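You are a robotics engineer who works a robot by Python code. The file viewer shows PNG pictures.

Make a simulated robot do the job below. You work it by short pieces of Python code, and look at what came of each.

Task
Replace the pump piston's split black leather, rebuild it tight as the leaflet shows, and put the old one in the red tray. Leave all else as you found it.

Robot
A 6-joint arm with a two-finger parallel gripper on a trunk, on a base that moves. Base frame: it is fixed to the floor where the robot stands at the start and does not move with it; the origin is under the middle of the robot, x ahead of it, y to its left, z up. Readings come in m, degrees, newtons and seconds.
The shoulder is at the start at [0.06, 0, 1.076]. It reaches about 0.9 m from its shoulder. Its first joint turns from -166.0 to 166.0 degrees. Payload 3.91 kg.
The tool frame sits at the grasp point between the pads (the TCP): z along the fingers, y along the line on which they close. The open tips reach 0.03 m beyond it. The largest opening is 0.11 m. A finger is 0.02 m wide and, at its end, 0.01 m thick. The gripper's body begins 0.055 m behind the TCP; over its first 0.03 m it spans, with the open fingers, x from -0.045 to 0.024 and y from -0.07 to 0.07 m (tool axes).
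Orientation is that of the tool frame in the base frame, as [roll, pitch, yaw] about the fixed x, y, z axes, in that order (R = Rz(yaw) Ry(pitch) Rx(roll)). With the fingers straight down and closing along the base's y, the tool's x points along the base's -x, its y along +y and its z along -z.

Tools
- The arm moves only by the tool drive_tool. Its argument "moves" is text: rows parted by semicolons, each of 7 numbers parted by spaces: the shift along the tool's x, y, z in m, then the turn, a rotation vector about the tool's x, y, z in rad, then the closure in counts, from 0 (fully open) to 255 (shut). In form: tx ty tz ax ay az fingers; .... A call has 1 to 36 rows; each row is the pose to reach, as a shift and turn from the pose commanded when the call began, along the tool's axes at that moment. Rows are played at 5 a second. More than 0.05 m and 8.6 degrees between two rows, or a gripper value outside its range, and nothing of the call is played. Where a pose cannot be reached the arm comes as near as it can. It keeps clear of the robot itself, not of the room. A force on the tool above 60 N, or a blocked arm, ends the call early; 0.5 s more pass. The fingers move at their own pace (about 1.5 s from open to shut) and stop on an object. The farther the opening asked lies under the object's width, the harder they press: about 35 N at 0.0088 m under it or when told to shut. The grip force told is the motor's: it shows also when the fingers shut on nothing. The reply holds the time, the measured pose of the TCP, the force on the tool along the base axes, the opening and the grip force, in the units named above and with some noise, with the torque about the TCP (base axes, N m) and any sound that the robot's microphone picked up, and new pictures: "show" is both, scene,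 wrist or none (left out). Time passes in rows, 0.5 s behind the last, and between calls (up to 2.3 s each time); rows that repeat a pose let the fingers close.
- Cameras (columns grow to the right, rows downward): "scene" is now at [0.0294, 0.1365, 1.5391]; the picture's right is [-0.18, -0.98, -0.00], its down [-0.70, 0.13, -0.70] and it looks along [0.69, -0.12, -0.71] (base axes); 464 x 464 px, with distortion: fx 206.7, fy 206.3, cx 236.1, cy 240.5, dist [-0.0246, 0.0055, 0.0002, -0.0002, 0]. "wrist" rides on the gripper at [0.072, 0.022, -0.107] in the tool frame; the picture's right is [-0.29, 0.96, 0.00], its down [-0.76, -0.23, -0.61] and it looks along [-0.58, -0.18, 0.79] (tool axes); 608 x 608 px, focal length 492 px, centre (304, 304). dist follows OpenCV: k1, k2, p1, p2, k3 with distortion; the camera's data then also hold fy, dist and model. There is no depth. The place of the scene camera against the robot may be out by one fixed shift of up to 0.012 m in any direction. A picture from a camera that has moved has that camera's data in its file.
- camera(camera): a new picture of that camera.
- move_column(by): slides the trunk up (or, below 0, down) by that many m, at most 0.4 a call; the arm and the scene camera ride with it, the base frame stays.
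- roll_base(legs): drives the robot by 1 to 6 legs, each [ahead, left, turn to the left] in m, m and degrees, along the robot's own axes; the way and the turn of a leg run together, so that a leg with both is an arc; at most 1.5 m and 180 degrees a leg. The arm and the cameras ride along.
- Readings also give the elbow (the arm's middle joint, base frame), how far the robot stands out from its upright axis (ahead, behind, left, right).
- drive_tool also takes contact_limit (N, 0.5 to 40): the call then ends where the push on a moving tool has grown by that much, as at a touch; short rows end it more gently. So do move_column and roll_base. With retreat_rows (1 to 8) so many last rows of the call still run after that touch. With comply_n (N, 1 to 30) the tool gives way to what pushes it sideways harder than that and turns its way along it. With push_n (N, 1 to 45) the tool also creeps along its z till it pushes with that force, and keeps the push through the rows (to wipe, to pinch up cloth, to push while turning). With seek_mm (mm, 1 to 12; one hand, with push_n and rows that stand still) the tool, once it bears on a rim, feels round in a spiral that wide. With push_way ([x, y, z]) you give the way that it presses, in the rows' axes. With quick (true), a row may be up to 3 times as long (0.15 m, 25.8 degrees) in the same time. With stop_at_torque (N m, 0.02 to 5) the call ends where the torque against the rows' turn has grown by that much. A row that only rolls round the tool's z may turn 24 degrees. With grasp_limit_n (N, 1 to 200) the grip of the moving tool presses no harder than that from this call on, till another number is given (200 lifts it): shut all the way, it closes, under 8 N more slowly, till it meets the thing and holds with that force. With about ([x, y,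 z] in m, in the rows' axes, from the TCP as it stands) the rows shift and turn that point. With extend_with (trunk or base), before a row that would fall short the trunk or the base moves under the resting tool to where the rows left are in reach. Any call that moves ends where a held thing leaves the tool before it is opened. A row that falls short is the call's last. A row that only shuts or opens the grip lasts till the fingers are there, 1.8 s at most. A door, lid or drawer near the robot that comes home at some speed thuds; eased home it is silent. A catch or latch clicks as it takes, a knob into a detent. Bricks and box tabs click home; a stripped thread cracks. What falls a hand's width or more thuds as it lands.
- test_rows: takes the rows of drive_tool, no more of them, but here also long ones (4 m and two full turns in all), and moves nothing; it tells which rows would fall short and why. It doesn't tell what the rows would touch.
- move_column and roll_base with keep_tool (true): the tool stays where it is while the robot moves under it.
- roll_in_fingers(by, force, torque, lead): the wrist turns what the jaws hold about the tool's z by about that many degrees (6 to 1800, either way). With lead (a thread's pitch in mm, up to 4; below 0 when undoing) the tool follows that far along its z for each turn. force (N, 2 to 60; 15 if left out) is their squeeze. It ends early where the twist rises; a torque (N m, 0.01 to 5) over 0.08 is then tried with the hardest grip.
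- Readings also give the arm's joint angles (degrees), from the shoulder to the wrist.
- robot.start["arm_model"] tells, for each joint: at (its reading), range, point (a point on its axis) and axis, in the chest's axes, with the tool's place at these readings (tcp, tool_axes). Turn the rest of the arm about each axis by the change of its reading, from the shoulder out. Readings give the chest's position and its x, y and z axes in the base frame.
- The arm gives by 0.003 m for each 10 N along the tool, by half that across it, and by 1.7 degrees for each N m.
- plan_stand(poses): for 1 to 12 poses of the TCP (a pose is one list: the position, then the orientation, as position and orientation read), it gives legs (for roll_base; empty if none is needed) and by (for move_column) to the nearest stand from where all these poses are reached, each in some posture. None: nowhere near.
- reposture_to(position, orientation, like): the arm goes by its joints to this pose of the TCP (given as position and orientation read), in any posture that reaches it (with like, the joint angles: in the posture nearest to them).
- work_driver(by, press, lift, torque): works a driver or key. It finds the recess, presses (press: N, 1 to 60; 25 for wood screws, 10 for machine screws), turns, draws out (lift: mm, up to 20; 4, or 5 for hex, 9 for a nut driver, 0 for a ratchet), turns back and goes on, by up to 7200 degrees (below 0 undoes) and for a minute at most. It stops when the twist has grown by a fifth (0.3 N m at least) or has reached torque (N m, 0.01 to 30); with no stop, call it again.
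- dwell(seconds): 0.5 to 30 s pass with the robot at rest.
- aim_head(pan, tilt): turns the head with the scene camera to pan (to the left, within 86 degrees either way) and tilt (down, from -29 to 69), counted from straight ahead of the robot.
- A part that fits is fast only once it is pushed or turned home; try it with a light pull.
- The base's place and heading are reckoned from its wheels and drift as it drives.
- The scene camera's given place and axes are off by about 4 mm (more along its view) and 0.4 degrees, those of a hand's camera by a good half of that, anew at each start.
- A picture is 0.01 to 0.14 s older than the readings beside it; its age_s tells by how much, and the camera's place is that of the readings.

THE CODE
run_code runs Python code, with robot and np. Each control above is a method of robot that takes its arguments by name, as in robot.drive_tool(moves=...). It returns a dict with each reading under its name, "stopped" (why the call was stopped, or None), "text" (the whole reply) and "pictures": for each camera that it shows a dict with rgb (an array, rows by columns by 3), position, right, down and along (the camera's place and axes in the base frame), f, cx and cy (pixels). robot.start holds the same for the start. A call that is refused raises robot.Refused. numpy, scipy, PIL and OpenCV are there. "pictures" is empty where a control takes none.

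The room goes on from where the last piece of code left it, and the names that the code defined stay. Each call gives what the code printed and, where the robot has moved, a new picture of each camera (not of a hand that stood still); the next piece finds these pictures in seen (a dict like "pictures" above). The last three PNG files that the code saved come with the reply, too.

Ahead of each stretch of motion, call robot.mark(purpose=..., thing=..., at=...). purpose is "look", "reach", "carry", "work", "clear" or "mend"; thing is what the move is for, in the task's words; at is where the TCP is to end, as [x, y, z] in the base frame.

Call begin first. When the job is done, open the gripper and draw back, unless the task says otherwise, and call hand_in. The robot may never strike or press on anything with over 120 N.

Request:
begin()

```text
The code runs in /workdir/runs/start0.
time_s: 0.0
position: [0.3166, -0.3158, 1.0675]
orientation: [180.0, 0.0, -179.9]
ft_force: [0.5, -0.3, -0.9]
wrist_torque: [0.0, 0.0, -0.01]
width: 0.11
gripper_force: 0.1
joint angles: [50.8, 21.6, 0.0, 90.3, 0.0, 68.1, -50.8]
elbow: [0.1254, -0.0801, 1.4254]
trunk travel left (down, up): [-0.516, 0.074]
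robot x, y, heading: [0.0003, -0.0025, 0.1]
stands out: [0.372, 0.296, 0.296, 0.385]
chest position: [0.0, -0.0007, 1.0749]
chest axes: [[1.0, 0.0, -0.0003], [0.0, 1.0, 0.0002], [0.0003, -0.0002, 1.0]]
head pan, tilt: [-10.2, 45.2]
at 0 s; pictures: scene, wrist
```

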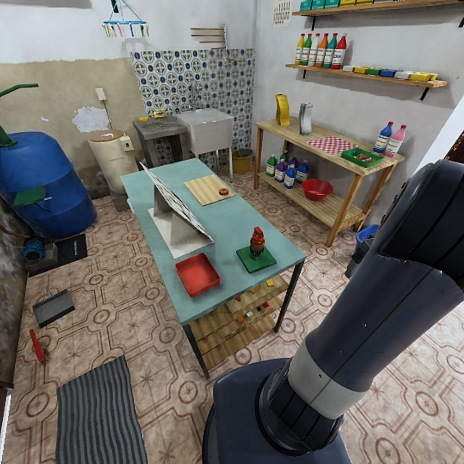

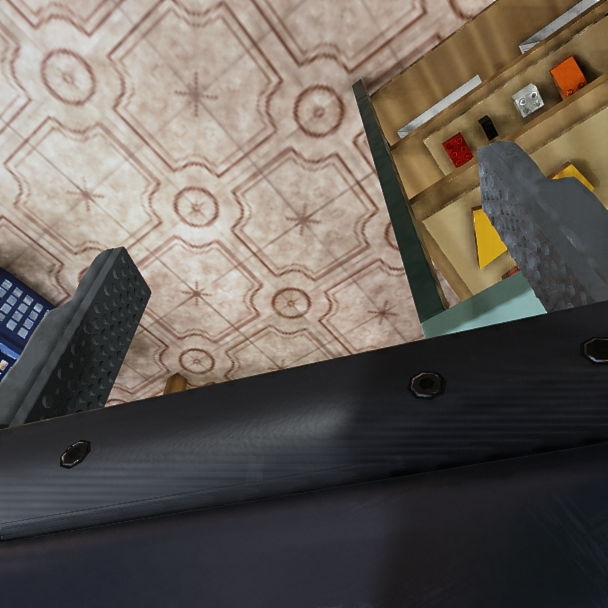

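```python
from PIL import Image
import cv2, json
print({k:v for k,v in robot.start.items() if k not in('pictures','text')})
p=robot.start['pictures']['scene']
print({k:v for k,v in p.items() if k!='rgb'})
print({k:v for k,v in robot.start['pictures']['wrist'].items() if k!='rgb'})
im=Image.fromarray(p['rgb']).crop((110,140,320,350)).resize((1260,1260),Image.LANCZOS); im.save('a.png')
```

```text
{'stopped': None, 'time_s': 0.0, 'position': [0.3166, -0.3158, 1.0675], 'orientation': [180.0, 0.0, -179.9], 'ft_force': [0.5, -0.3, -0.9], 'wrist_torque': [0.0, 0.0, -0.01], 'width': 0.11, 'gripper_force': 0.1, 'joint angles': [50.8, 21.6, 0.0, 90.3, 0.0, 68.1, -50.8], 'elbow': [0.1254, -0.0801, 1.4254], 'trunk travel left (down, up)': [-0.516, 0.074], 'robot x, y, heading': [0.0003, -0.0025, 0.1], 'stands out': [0.372, 0.296, 0.296, 0.385], 'chest position': [0.0, -0.0007, 1.0749], 'chest axes': [[1.0, 0.0, -0.0003], [0.0, 1.0, 0.0002], [0.0003, -0.0002, 1.0]], 'head pan, tilt': [-10.2, 45.2], 'arm_model': {'at': [50.76, 21.58, 0.0, 90.29, -0.01, 68.13, -50.76], 'range': [[-164.0, 164.0], [-84.0, 118.0], [0.0, 0.0], [2.0, 152.0], [-164.0, 164.0], [-115.0, 115.0], [-172.0, 172.0]], 'point': [[0.0598, 0.0002, -0.1655], [0.0597, 0.0002, 0.0002], [0.0851, -0.0309, 0.1017], [0.1267, -0.0818, 0.3497], [0.1828, -0.1505, 0.2819], [0.3169, -0.3147, 0.1968], [0.3169, -0.3147, 0.1268]], 'axis': [[0.0003, -0.0002, -1.0], [0.7745, 0.6325, 0.0001], [0.0, 0.0, 0.0], [0.7745, 0.6325, 0.0001], [0.5871, -0.7188, -0.3722], [0.7745, 0.6326, 0.0], [0.0002, -0.0003, -1.0]], 'slides': [False, False, False, False, False, False, False], 'tcp': [0.3169, -0.3147, -0.0082], 'tool_axes': [[-1.0, 0.0, -0.0002], [0.0, 1.0, -0.0003], [0.0002, -0.0003, -1.0]]}}
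{'position': array([0.0294, 0.1365, 1.5391]), 'right': array([-1.767e-01, -9.843e-01, -2.000e-04]), 'down': array([-0.6988,  0.1256, -0.7042]), 'along': array([ 0.6931, -0.1243, -0.71  ]), 'f': 206.7, 'cx': 236.1, 'cy': 240.5, 'fy': 206.3, 'dist': array([-0.0246,  0.0055,  0.0002, -0.0002,  0.    ]), 'model': 'radial', 'age_s': 0.032}
{'position': array([ 0.2461, -0.2957,  1.1739]), 'right': array([ 2.903e-01,  9.570e-01, -5.000e-04]), 'down': array([ 0.7602, -0.2303,  0.6074]), 'along': array([ 0.5812, -0.1767, -0.7943]), 'f': 492.1, 'cx': 304.0, 'cy': 304.0, 'age_s': 0.034}
at 0 s; pictures: a.png
```

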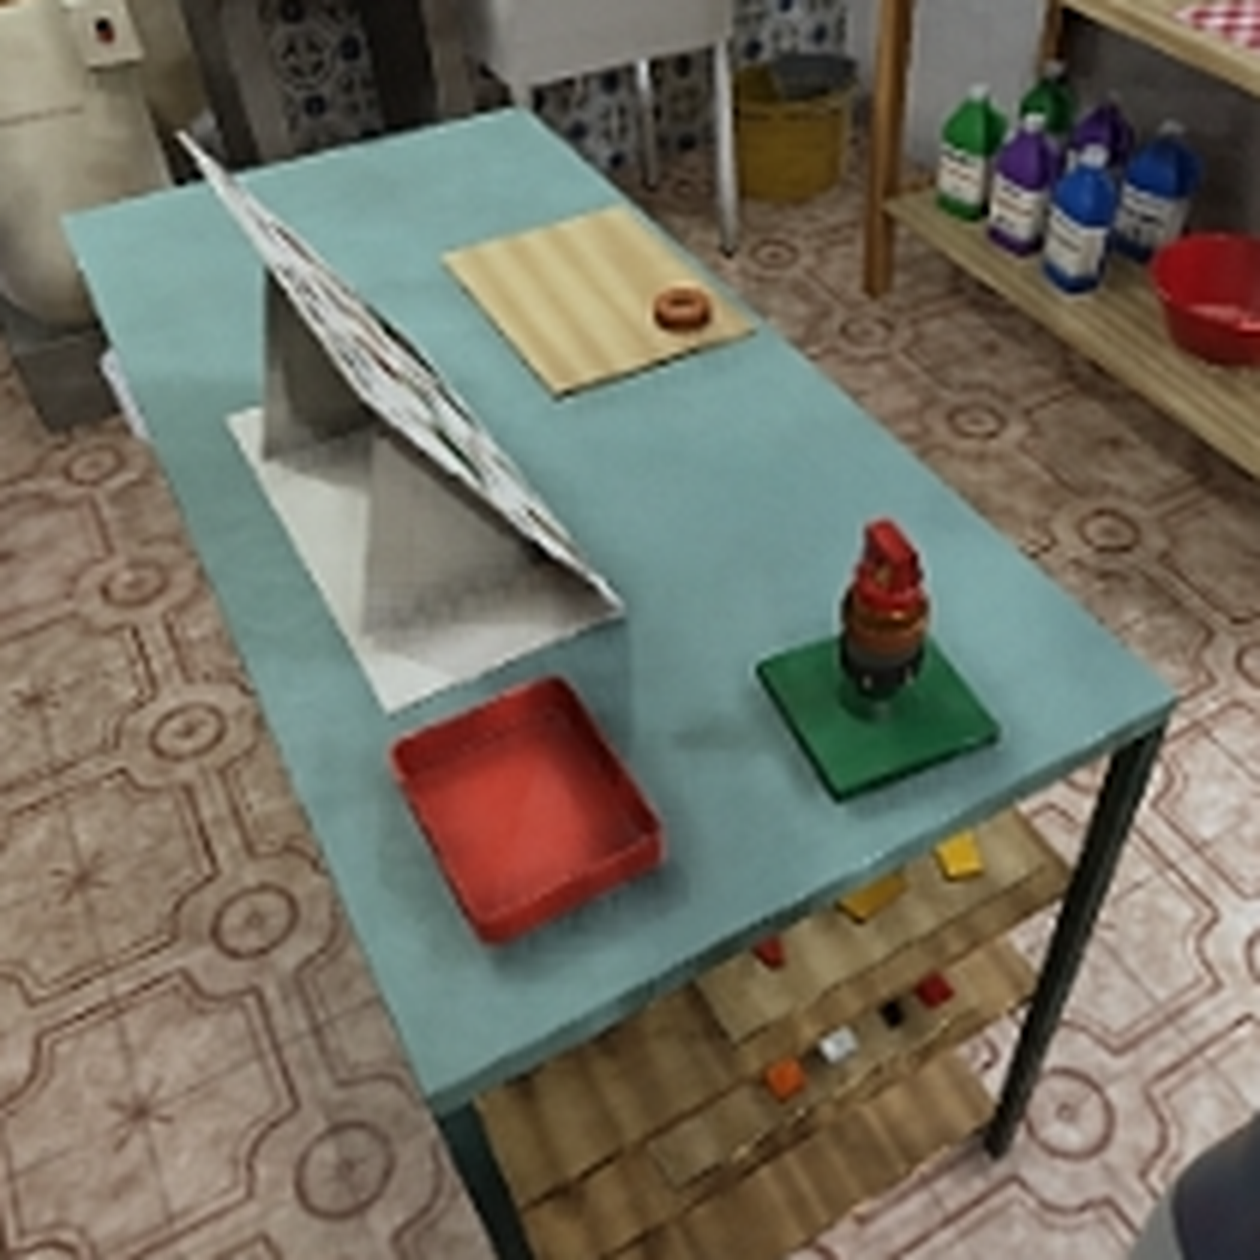

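```python
from scipy.spatial.transform import Rotation as Rot
def ray(p,u,v):
    fx=p['f']; fy=p.get('fy',fx)
    if 'dist' in p and p['dist'] is not None:
        K=np.array([[fx,0,p['cx']],[0,fy,p['cy']],[0,0,1.]])
        x,y=cv2.undistortPoints(np.array([[[u,v]]],float),K,np.array(p['dist'],float))[0,0]
    else: x,y=(u-p['cx'])/fx,(v-p['cy'])/fy
    d=np.array(p['right'])*x+np.array(p['down'])*y+np.array(p['along'])
    return np.array(p['position'],float),d/np.linalg.norm(d)
def hit(p,u,v,z):
    o,d=ray(p,u,v); return o+d*(z-o[2])/d[2]
def proj(p,P):
    P=np.atleast_2d(P)-np.array(p['position'])
    X=np.stack([P@p['right'],P@p['down'],P@p['along']],1)
    fx=p['f']; fy=p.get('fy',fx)
    K=np.array([[fx,0,p['cx']],[0,fy,p['cy']],[0,0,1.]])
    d=np.array(p['dist'],float) if 'dist' in p else np.zeros(5)
    return cv2.projectPoints(X,np.zeros(3),np.zeros(3),K,d)[0][:,0]
def tri(obs):
    A=np.zeros((3,3));b=np.zeros(3);L=[]
    for p,u,v in obs:
        o,d=ray(p,u,v);M=np.eye(3)-np.outer(d,d);A+=M;b+=M@o;L.append((o,M))
    X=np.linalg.solve(A,b);return X,[float(np.linalg.norm(M@(X-o))) for o,M in L]
def crop(p,box,s,name):
    Image.fromarray(p['rgb']).crop(box).resize((int((box[2]-box[0])*s),int((box[3]-box[1])*s)),Image.LANCZOS).save(name)
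np.set_printoptions(precision=4,suppress=True)
S0=p
c=lambda x,y:(110+x/6-.5,140+y/6-.5)
print('leg',hit(p,*c(997,1155),0),hit(p,207,377,0))
for z in (.7,.75,.8,.85):
    print(z,[hit(p,*c(*q),z)[:2] for q in [(1178,695),(432,1100),(63,218),(520,110)]])
for q in [(329,246),(256,189),(349,277),(362,250),(231,181)]: print(q,hit(p,*q,0))
crop(p,(232,80,464,312),5,'a.png')
```

```text
leg [ 0.5517 -0.2509  0.    ] [0.357  0.2662 0.    ]
0.7 [array([ 0.6723, -0.3579]), array([0.4181, 0.2949]), array([1.7772, 0.8152]), array([2.0146, 0.1683])]
0.75 [array([ 0.634 , -0.3285]), array([0.3949, 0.2855]), array([1.673 , 0.7747]), array([1.8963, 0.1664])]
0.8 [array([ 0.5957, -0.299 ]), array([0.3718, 0.2761]), array([1.5689, 0.7343]), array([1.778 , 0.1645])]
0.85 [array([ 0.5574, -0.2696]), array([0.3486, 0.2666]), array([1.4647, 0.6939]), array([1.6597, 0.1626])]
(329, 246) [ 1.2848 -1.0577  0.    ]
(256, 189) [ 2.4822 -0.5861  0.    ]
(349, 277) [ 0.8974 -1.0493  0.    ]
(362, 250) [ 1.1734 -1.3624  0.    ]
(231, 181) [ 2.7629 -0.2777  0.    ]
at 0 s; pictures: a.png
```

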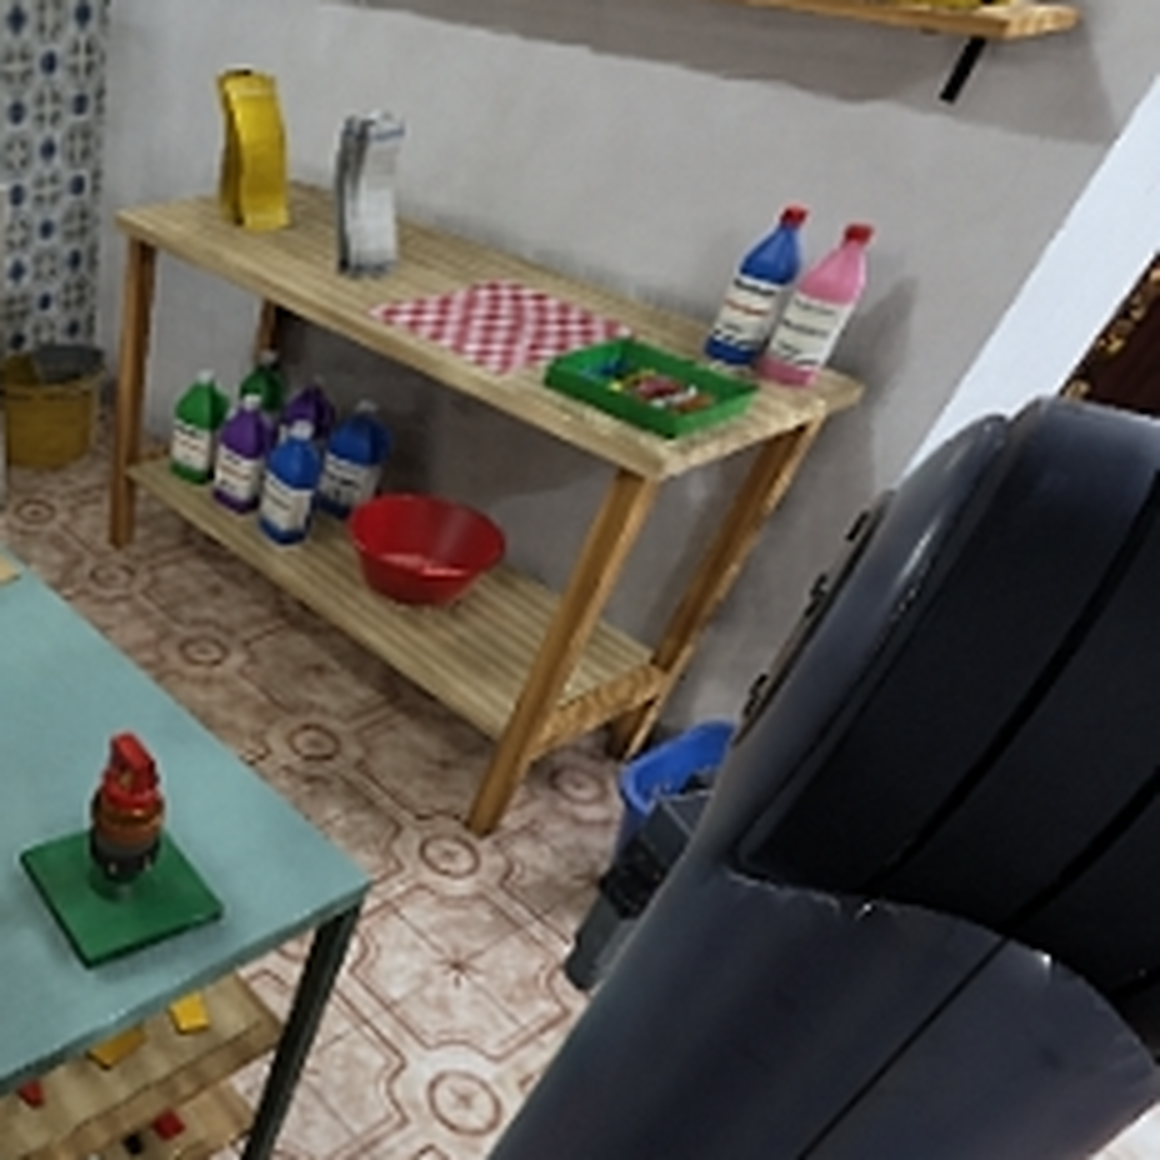

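```python
def ortho(p,z,x0,x1,y0,y1,res):
    xs=np.arange(x1,x0,-res); ys=np.arange(y1,y0,-res)
    X,Y=np.meshgrid(xs,ys,indexing='ij')
    P=np.stack([X.ravel(),Y.ravel(),np.full(X.size,z)],1)
    uv=proj(p,P).astype(np.float32)
    front=((P-p['position'])@p['along'])>0.02
    uv[~front]=-10
    return cv2.remap(p['rgb'],uv[:,0].reshape(X.shape),uv[:,1].reshape(X.shape),cv2.INTER_CUBIC)
a=ortho(S0,0,-.5,2,-1.7,.8,.004); b=ortho(robot.start['pictures']['wrist'],0,-.5,2,-1.7,.8,.004)
for im in (a,b):
    f=lambda x,y:(int((.8-y)/.004),int((2-x)/.004))
    cv2.polylines(im,[np.array([f(*q) for q in [(0.55,-0.265),(0.345,0.265),(1.44,0.685),(1.64,0.16)]])],True,(0,255,0),2)
    for q in [(0,0),(.3,-.62),(.975,-.53)]: cv2.circle(im,f(*q),int(.296/.004),(255,255,0),1)
Image.fromarray(np.hstack([a,b])).save('a.png')
for n,q,z in [('piston',c(873,705),.875),('leather',c(682,305),.88),('tray',c(527,800),.9),('b1',c(443,258),.865),('b2',c(620,207),.865),('b3',c(757,328),.865),('b4',c(558,393),.865),('leaf',c(623,610),.86)]: print(n,hit(S0,*q,z))
```

```text
piston [ 0.5676 -0.0405  0.875 ]
leather [1.0997 0.0224 0.88  ]
tray [0.5097 0.199  0.9   ]
b1 [1.2629 0.2583 0.865 ]
b2 [1.3418 0.0613 0.865 ]
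b3 [ 1.0689 -0.0474  0.865 ]
b4 [0.994  0.1528 0.865 ]
leaf [0.7066 0.1218 0.86  ]
at 0 s; pictures: a.png
```

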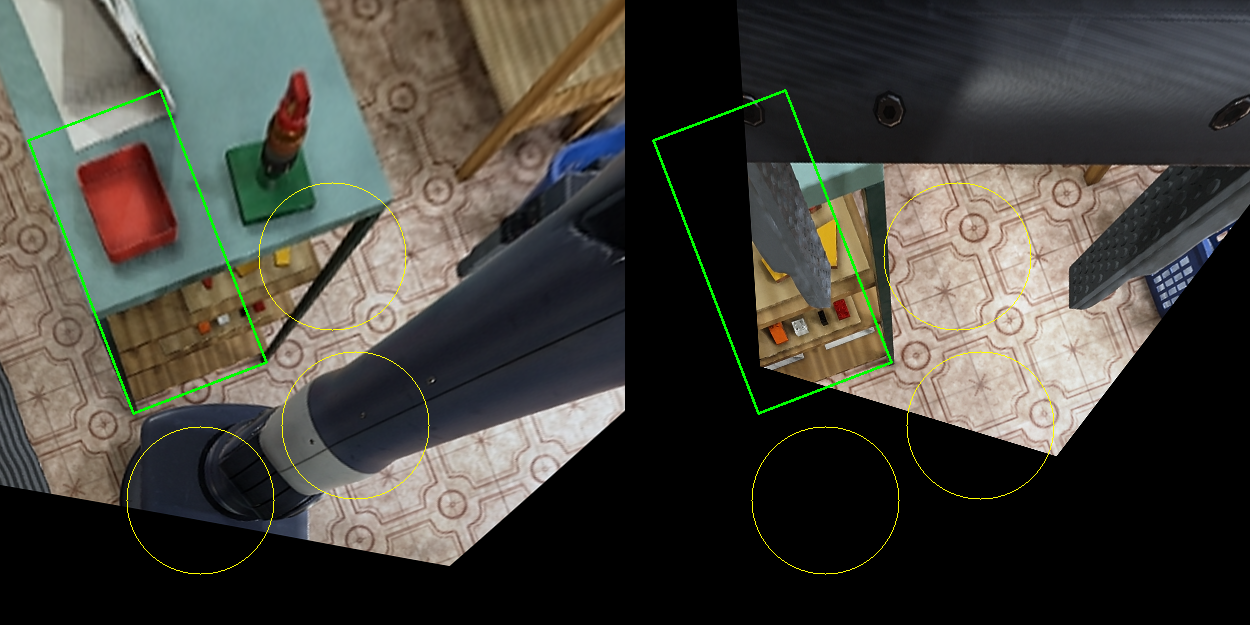

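```python
def show(r):
    print({k:r[k] for k in r if k not in('pictures','text','chest axes','stands out','elbow')})
d=np.array([0.364,-0.931])
legs=[[*(d*0.43),0],[*(d*0.655),90],[*(d*0.29),26]]
legs=[[round(float(x),4) for x in l] for l in legs]
robot.mark(purpose='reach',thing='pump piston',at=[1.08,-0.08,1.07])
r=robot.roll_base(legs=legs); print(r['text'])
S1=r['pictures']['scene']
```

```text
time_s: 8.1
position: [1.0487, -0.0323, 1.0672]
orientation: [-179.9, 0.0, -62.7]
ft_force: [0.0, 0.6, -0.6]
wrist_torque: [0.0, 0.01, 0.01]
width: 0.11
gripper_force: 0.2
joint angles: [50.7, 21.5, 0.0, 90.3, 0.0, 68.2, -50.7]
elbow: [0.9294, -0.3063, 1.4283]
trunk travel left (down, up): [-0.516, 0.074]
robot x, y, heading: [0.9176, -0.4566, 117.3]
stands out: [0.372, 0.296, 0.296, 0.384]
chest position: [0.9146, -0.4583, 1.0748]
chest axes: [[-0.4602, 0.8878, 0.0], [-0.8878, -0.4602, -0.0003], [-0.0003, -0.0001, 1.0]]
head pan, tilt: [-10.2, 45.2]
cut short: leg 2
at 8 s; pictures: scene, wrist
```

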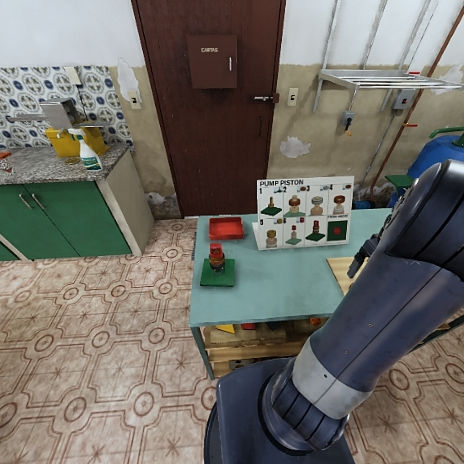

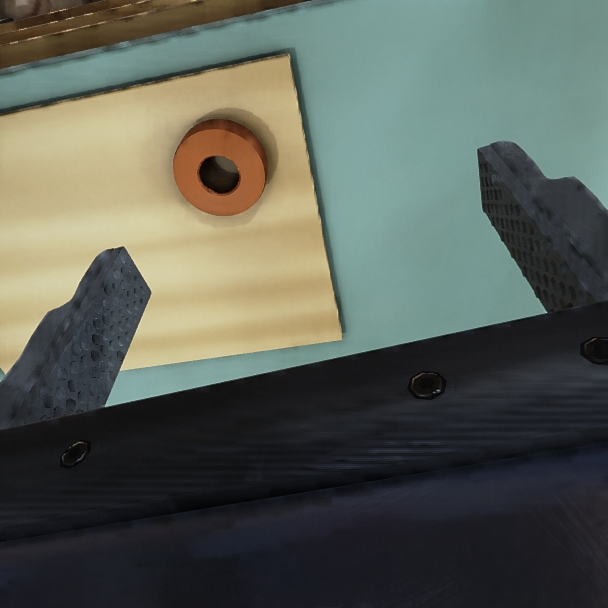

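```python
print(r['stopped'], r.get('cut short'))
def avg(cam,n=6):
    ps=[robot.camera(camera=cam)['pictures'][cam] for _ in range(n)]
    q=dict(ps[-1]); q['rgb']=np.mean([x['rgb'].astype(float) for x in ps],0).round().astype(np.uint8)
    for k in('position','right','down','along'): q[k]=np.mean([x[k] for x in ps],0)
    return q
S1=avg('scene'); W1=avg('wrist',3)
crop(S1,(248,170,360,258),12,'a.png'); crop(S1,(185,205,265,295),12,'b.png'); crop(W1,(150,95,290,235),7,'c.png')
```

```text
None leg 2
at 8 s; pictures: a.png, b.png, c.png
```

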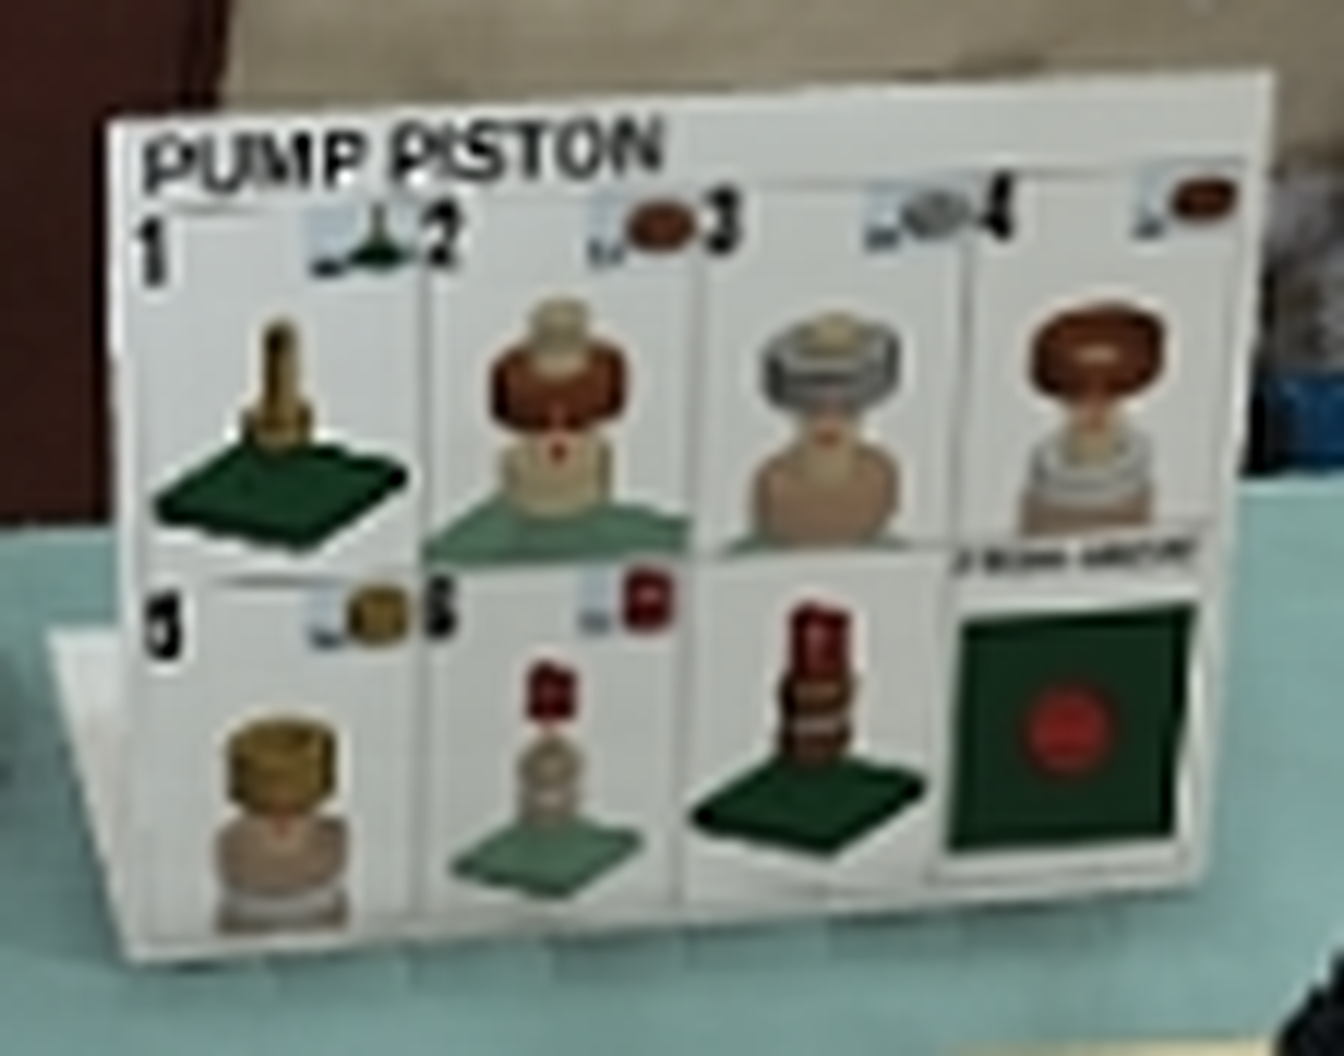

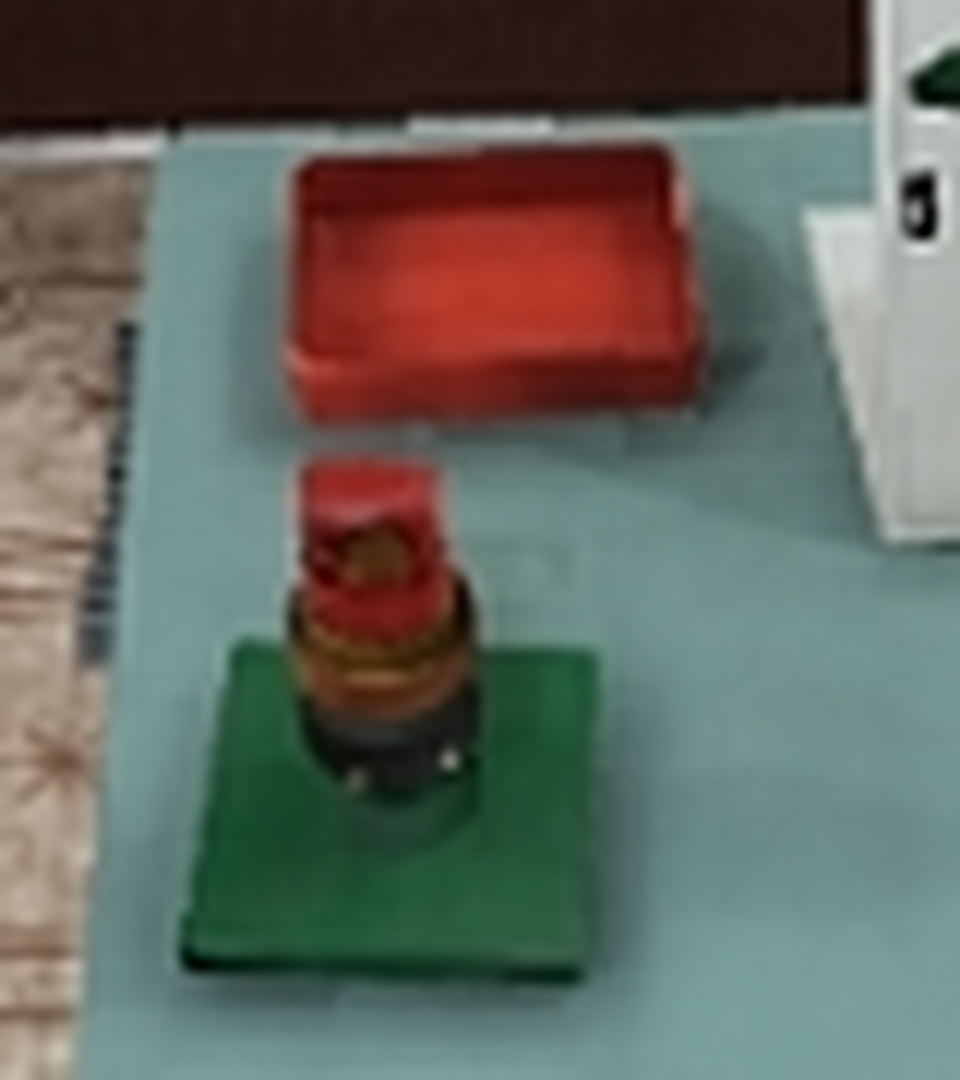

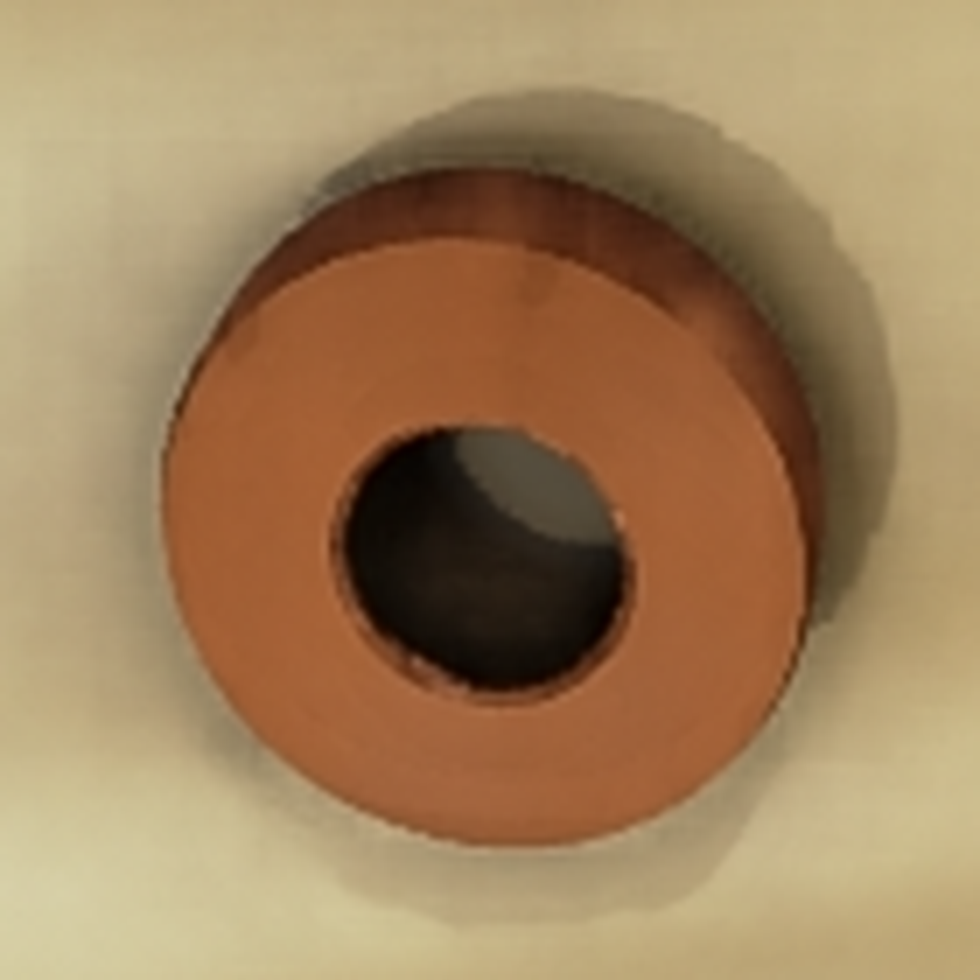

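```python
cb=lambda x,y:(185+x/12-.5,205+y/12-.5)
ca=lambda x,y:(248+x/12-.5,170+y/12-.5)
print('board corner',tri([(S1,326,258),(W1,341,339)]))
for n,a,b in [('plate1',(997,728),(183,950)),('plate2',(840,788),(235,643)),('plate3',(757,665),(598,652)),('cage top',(890,535),(370,480)),('leafBL',(623,610),(887,545))]:
    print(n,tri([(S0,*c(*a)),(S1,*cb(*b))]))
print('corner',tri([(S0,*c(1178,695)),(S1,190,323)]))
print('leafTL',tri([(S0,*c(365,400)),(S1,*ca(108,122))]),'TR',tri([(S0,*c(180,132)),(S1,*ca(1275,70))]))
for z in(.85,.86,.87):
    print(z,'leafB',hit(S1,*ca(130,965),z),hit(S1,*ca(1205,890),z),'corner',hit(S1,190,323,z),hit(S1,330,313,z),'board',hit(W1,341,339,z),hit(W1,289,54,z),hit(S1,326,258,z))
    print([hit(S1,*cb(*q),z+.01)[:2] for q in[(183,950),(235,643),(598,652),(583,968)]])
```

```text
board corner (array([0.9808, 0.1621, 0.8578]), [0.0007478897443197568, 0.0007478897443198557])
plate1 (array([ 0.5263, -0.1222,  0.8776]), [0.005243787560441358, 0.005243787560441261])
plate2 (array([ 0.4932, -0.0044,  0.881 ]), [0.005354250529840375, 0.0053542505298403145])
plate3 (array([0.6125, 0.0305, 0.8779]), [0.004112283068103607, 0.004112283068103478])
cage top (array([ 0.5699, -0.0458,  1.028 ]), [0.0049344782084197476, 0.004934478208419642])
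leafBL (array([0.6952, 0.1192, 0.867 ]), [0.004152655616746376, 0.004152655616746616])
corner (array([ 0.5495, -0.2656,  0.8588]), [0.0016758278654177758, 0.0016758278654179864])
leafTL (array([0.6344, 0.2538, 1.1239]), [0.0014073329279378597, 0.0014073329279379403]) TR (array([1.0141, 0.4101, 1.1257]), [0.0011958832562973553, 0.0011958832562974796])
0.85 leafB [0.6907 0.1299 0.85  ] [1.0814 0.292  0.85  ] corner [ 0.5454 -0.264   0.85  ] [ 0.9979 -0.0875  0.85  ] board [0.979  0.1678 0.85  ] [ 1.0607 -0.0471  0.85  ] [0.9831 0.1707 0.85  ]
[array([ 0.5166, -0.1169]), array([0.4814, 0.0061]), array([0.606 , 0.0404]), array([ 0.6408, -0.0852])]
0.86 leafB [0.692  0.1208 0.86  ] [1.077  0.2805 0.86  ] corner [ 0.5488 -0.2673  0.86  ] [ 0.9947 -0.0934  0.86  ] board [0.9816 0.1593 0.86  ] [ 1.0608 -0.0489  0.86  ] [0.9801 0.161  0.86  ]
[array([ 0.5205, -0.1224]), array([ 0.4858, -0.0013]), array([0.6085, 0.0325]), array([ 0.6428, -0.0912])]
0.87 leafB [0.6933 0.1117 0.87  ] [1.0726 0.2691 0.87  ] corner [ 0.5523 -0.2707  0.87  ] [ 0.9915 -0.0993  0.87  ] board [0.9842 0.1507 0.87  ] [ 1.0609 -0.0508  0.87  ] [0.9772 0.1513 0.87  ]
[array([ 0.5243, -0.128 ]), array([ 0.4902, -0.0087]), array([0.6111, 0.0247]), array([ 0.6449, -0.0973])]
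at 8 s; pictures: none, as the robot has not moved
```

```python
from scipy.spatial.transform import Slerp
from scipy.ndimage import gaussian_filter1d
R0=np.diag([-1.,1,-1])
def Rd(az,tilt=0,taz=None):
    taz=az if taz is None else taz
    ax=np.array([np.sin(np.radians(taz)),-np.cos(np.radians(taz)),0])
    return Rot.from_rotvec(ax*np.radians(tilt)).as_matrix()@Rot.from_euler('z',az,degrees=True).as_matrix()@R0
def pose(r): return np.array(r['position'],float),Rot.from_euler('xyz',r['orientation'],degrees=True).as_matrix()
def cnt(w): return int(round(np.clip(255*(1-w/0.11),0,255)))
ST={'P':pose(r)[0],'R':pose(r)[1],'g':0}
def rows_txt(seq):
    out=[]
    for P,R,g in seq:
        t=ST['R'].T@(P-ST['P']); a=Rot.from_matrix(ST['R'].T@R).as_rotvec()
        out.append(' '.join('%.5f'%x for x in[*t,*a])+' %d'%round(g))
    return '; '.join(out)
def path(wps,v=0.04,w=7.5,blend=0.5):
    Ps=[ST['P']]+[np.array(x[0],float) for x in wps]; Rs=[ST['R']]+[x[1] for x in wps]; gs=[ST['g']]+[x[2] for x in wps]
    T=[0]
    for i in range(1,len(Ps)):
        vi=wps[i-1][3] if len(wps[i-1])>3 else v
        T.append(T[-1]+max(np.linalg.norm(Ps[i]-Ps[i-1])/vi,np.degrees(Rot.from_matrix(Rs[i-1].T@Rs[i]).magnitude())/w,0.3))
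    T=np.array(T); pad=2*blend
    n=int(np.ceil(T[-1]+2*pad)); tt=np.linspace(-pad,T[-1]+pad,n*20+1); tc=np.clip(tt,0,T[-1])
    Pd=np.stack([np.interp(tc,T,[p_[k] for p_ in Ps]) for k in range(3)],1); gd=np.interp(tc,T,gs)
    Q=Slerp(T,Rot.from_matrix(np.array(Rs)))(tc).as_quat()
    for i in range(1,len(Q)):
        if Q[i]@Q[i-1]<0: Q[i]*=-1
    if blend>0:
        sg=blend/(tt[1]-tt[0]); Pd=gaussian_filter1d(Pd,sg,axis=0,mode='nearest',truncate=2); Q=gaussian_filter1d(Q,sg,axis=0,mode='nearest',truncate=2)
    seq=[(Pd[i*20],Rot.from_quat(Q[i*20]).as_matrix(),gd[i*20]) for i in range(1,n+1)]
    seq[-1]=(Ps[-1],Rs[-1],gs[-1]); return seq
def brief(r):
    skip=('pictures','text','chest axes','stands out','elbow','trunk travel left (down, up)','robot x, y, heading','chest position','head pan, tilt')
    print({k:r[k] for k in r if k not in skip})
def play(seq,**kw):
    global last
    r=robot.drive_tool(moves=rows_txt(seq),**kw); last=r
    P,R=pose(r)
    if r['stopped'] or any(k in kw for k in('push_n','comply_n')) or np.linalg.norm(P-seq[-1][0])>0.006:
        ST['P'],ST['R']=P,R; print('(resynced)')
    else: ST['P'],ST['R']=np.array(seq[-1][0]),seq[-1][1]
    ST['g']=seq[-1][2]; brief(r); return r
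def test(seq): print(robot.test_rows(moves=rows_txt(seq))['text'])
CP=np.array([0.072,0.022,-0.107])
_P,_R=pose(r); w_=W1
CAX={k:_R.T@w_[k] for k in('right','down','along')}; CP=_R.T@(w_['position']-_P); print(CP,CAX)
def vcam(P,R): return dict(position=P+R@CP,f=492.1,cx=304,cy=304,**{k:R@v for k,v in CAX.items()})
P=np.array([0.89,0.0,1.2]);R=Rd(112,34)
print(proj(vcam(P,R),[[0.69,0.125,.855],[1.08,0.285,.855],[0.634,0.254,1.124],[1.014,0.41,1.126]]))
seq=path([(P,R,0)]); test(seq)
robot.mark(purpose='look',thing='leaflet',at=P.tolist())
r=play(seq)
W2=avg('wrist',3); S2=avg('scene',3)
```

```text
[ 0.0733  0.0218 -0.1063] {'right': array([-0.2894,  0.9572, -0.0017]), 'down': array([-0.7603, -0.231 , -0.607 ]), 'along': array([-0.5814, -0.1745,  0.7947])}
[[454.7965 -67.0629]
 [ 12.6651  93.8207]
 [531.9526 291.8906]
 [122.0312 387.3165]]
every row is in reach
{'stopped': None, 'time_s': 10.1, 'position': [0.8891, 0.0004, 1.1983], 'orientation': [180.0, 33.7, -67.8], 'ft_force': [-0.7, 0.2, -0.3], 'wrist_torque': [0.0, -0.03, -0.02], 'width': 0.11, 'gripper_force': 0.2, 'joint angles': [35.7, 0.4, 0.0, 96.4, 20.0, 55.0, -37.9], "joints allow a turn about the tool's z of": [210.0, -130.0]}
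at 10 s; pictures: scene, wrist
```

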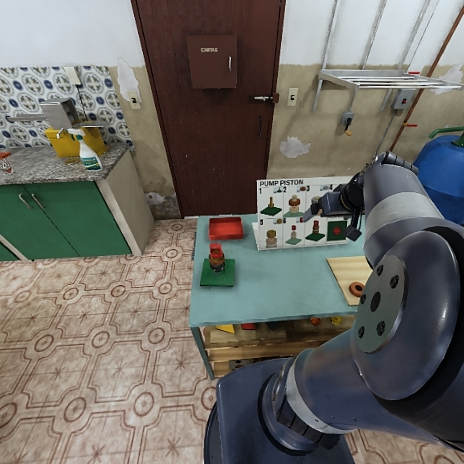

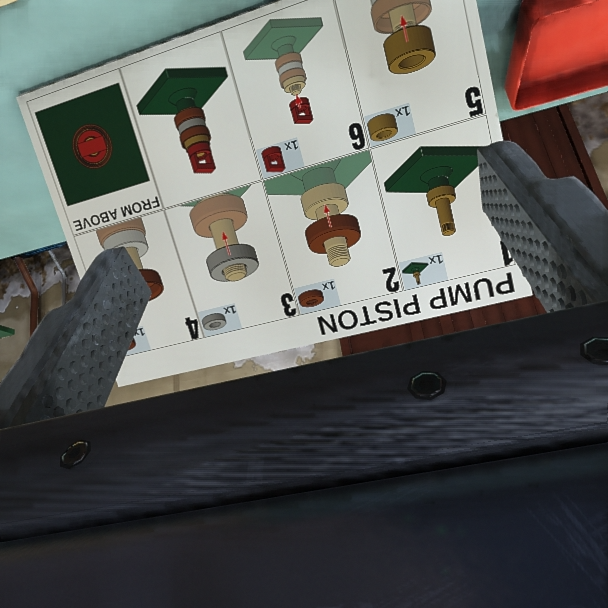

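```python
def rect(p,O,U,V,w,h):
    a,b=np.meshgrid(np.linspace(0,1,w),np.linspace(0,1,h))
    P=np.array(O)+a.reshape(-1,1)*np.array(U)+b.reshape(-1,1)*np.array(V)
    uv=proj(p,P).astype(np.float32)
    return cv2.remap(p['rgb'],uv[:,0].reshape(h,w),uv[:,1].reshape(h,w),cv2.INTER_LANCZOS4)
O=np.array([0.634,0.254,1.124]);U=np.array([0.388,0.159,0]);V=np.array([0.056,-.129,-.269])
Image.fromarray(rect(W2,O+.08*V,U,V*.48,1800,620)).save('a.png')
Image.fromarray(rect(W2,O+.5*V,U,V*.52,1800,680)).save('b.png')
```

```text
at 10 s; pictures: a.png, b.png
```

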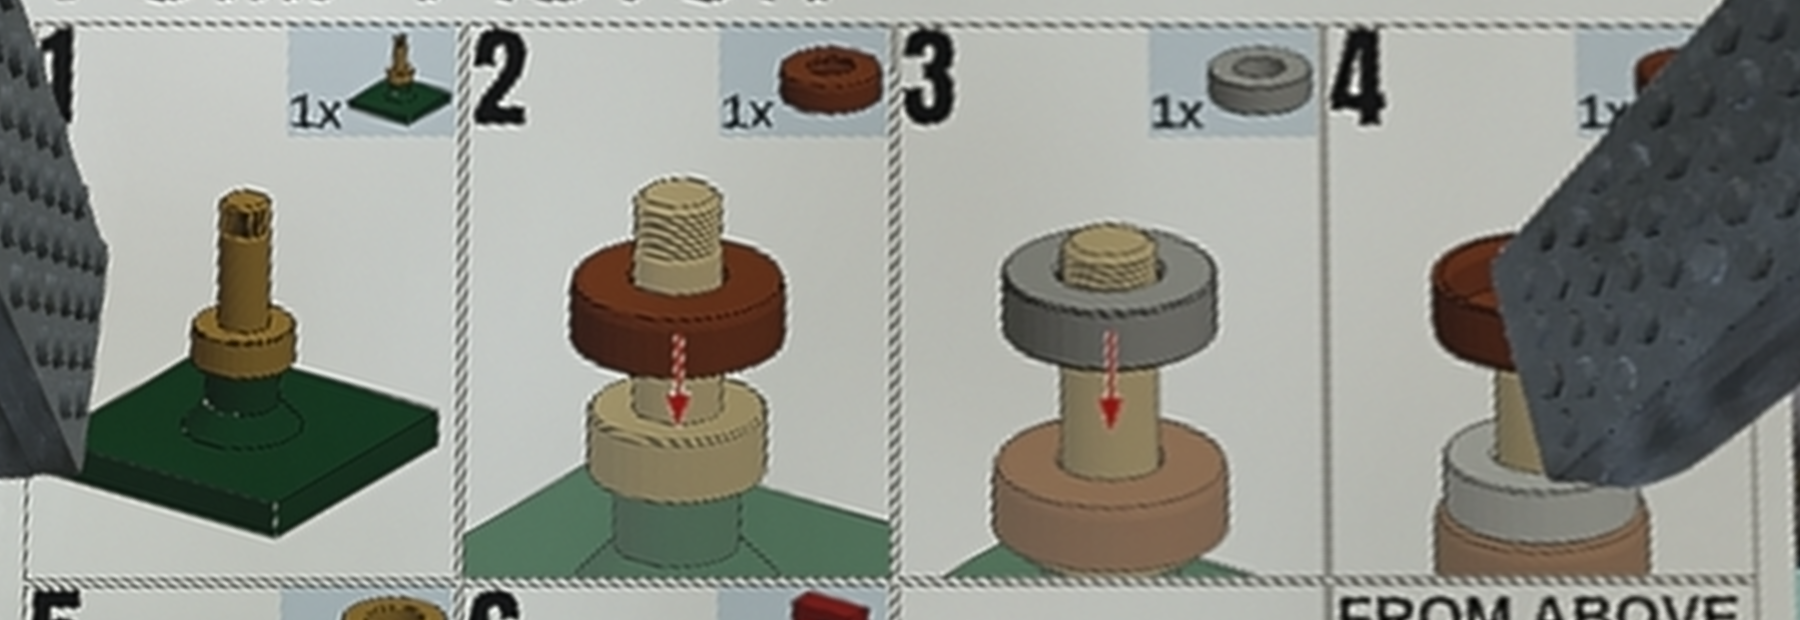

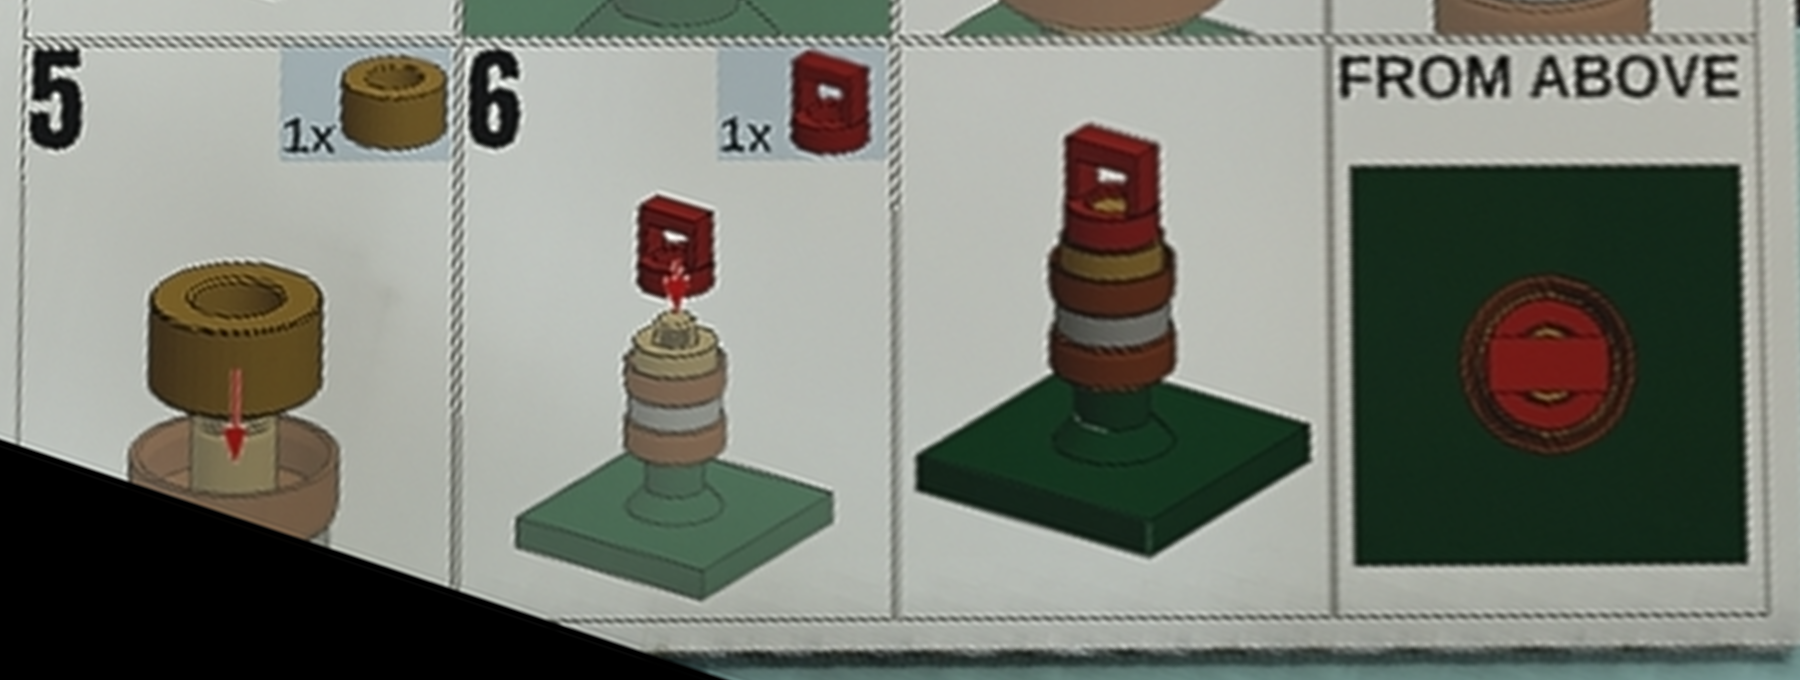

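```python
P=np.array([0.567,-0.046,1.10]);R=Rd(108)
robot.mark(purpose='reach',thing='red cage of the pump piston',at=P.tolist())
r=play(path([([0.60,-0.042,1.135],R,cnt(.085)),(P,R,cnt(.08))]))
W3=avg('wrist',3); S3=avg('scene',3)
crop(S3,(170,170,290,295),9,'a.png')
```

```text
{'stopped': None, 'time_s': 13.3, 'position': [0.5669, -0.0455, 1.1001], 'orientation': [179.9, -0.1, -71.8], 'ft_force': [0.4, -0.5, 0.0], 'wrist_torque': [-0.01, 0.0, -0.01], 'width': 0.08, 'gripper_force': 0.0, 'joint angles': [-14.2, 30.3, 0.0, 71.6, 0.2, 78.1, 23.4], "joints allow a turn about the tool's z of": [140.0, -190.0]}
at 13 s; pictures: scene, wrist, a.png
```

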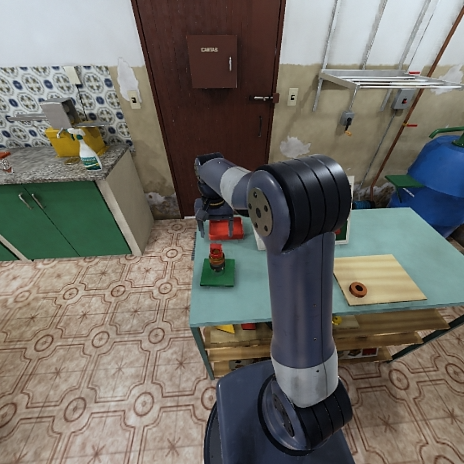

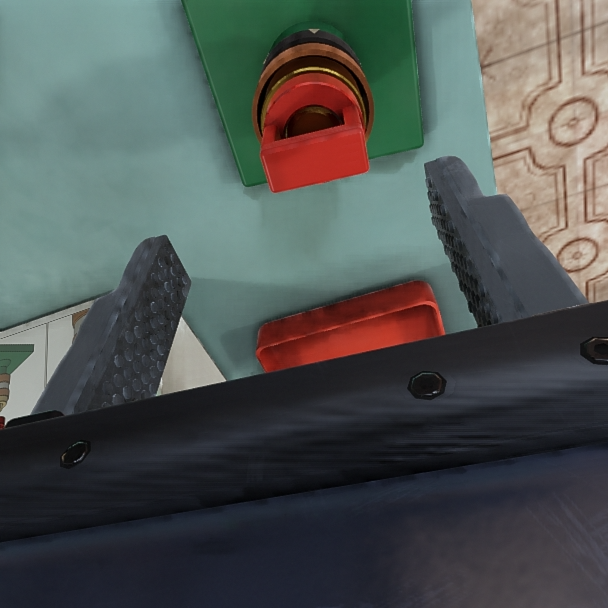

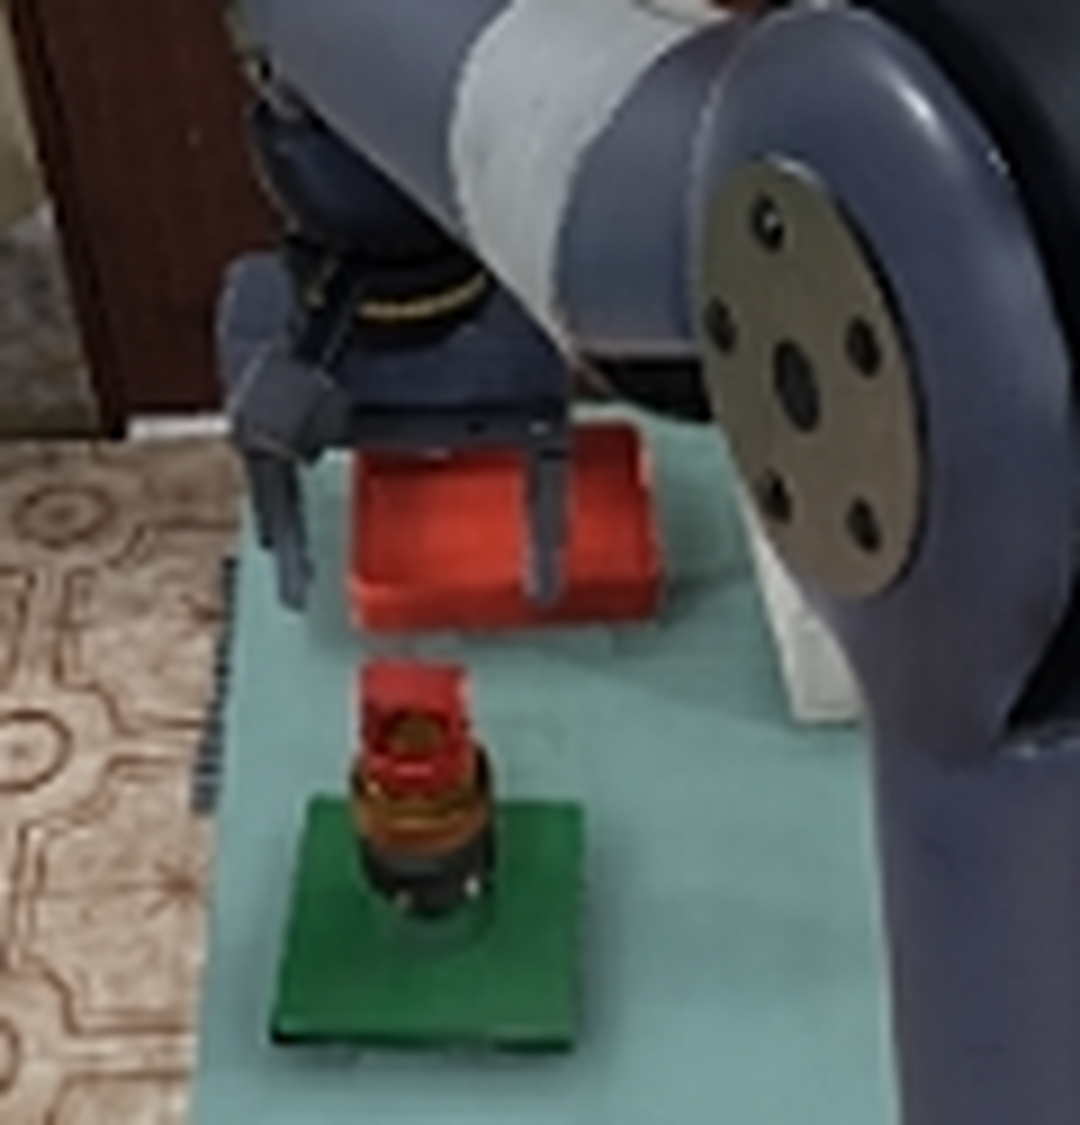

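```python
crop(W3,(220,10,410,200),6,'a.png')
print(tri([(S1,*cb(235,643)),(W3,422,147)]),tri([(S1,*cb(598,652)),(W3,245,186)]))
print(tri([(S1,*cb(300,462)),(W3,368,170)]),tri([(S1,*cb(440,462)),(W3,272,191)]))
for z in(1.01,1.02,1.03):
    q=np.array([hit(W3,u,v,z) for u,v in[(368,170),(272,191),(263,151),(360,129)]]);print(z,q.mean(0),np.linalg.norm(q[0]-q[1]),np.linalg.norm(q[2]-q[1]),np.degrees(np.arctan2(*(q[1]-q[0])[1::-1])))
```

```text
(array([ 0.4853, -0.0024,  0.871 ]), [0.0010134462073762606, 0.0010134462073761866]) (array([0.6089, 0.0284, 0.8739]), [0.0011304354532820215, 0.0011304354532820633])
(array([ 0.5432, -0.0466,  1.0233]), [0.0007823873697375142, 0.0007823873697375928]) (array([ 0.5816, -0.0358,  1.0233]), [0.0018602321575064552, 0.0018602321575065003])
1.01 [ 0.5629 -0.0451  1.01  ] 0.0417193436436848 0.01779300481792388 14.344430841215196
1.02 [ 0.5633 -0.0489  1.02  ] 0.0396133697091222 0.016894821838725316 14.344430841215239
1.03 [ 0.5636 -0.0528  1.03  ] 0.03750739577455959 0.015996638859526735 14.344430841215244
at 13 s; pictures: a.png
```

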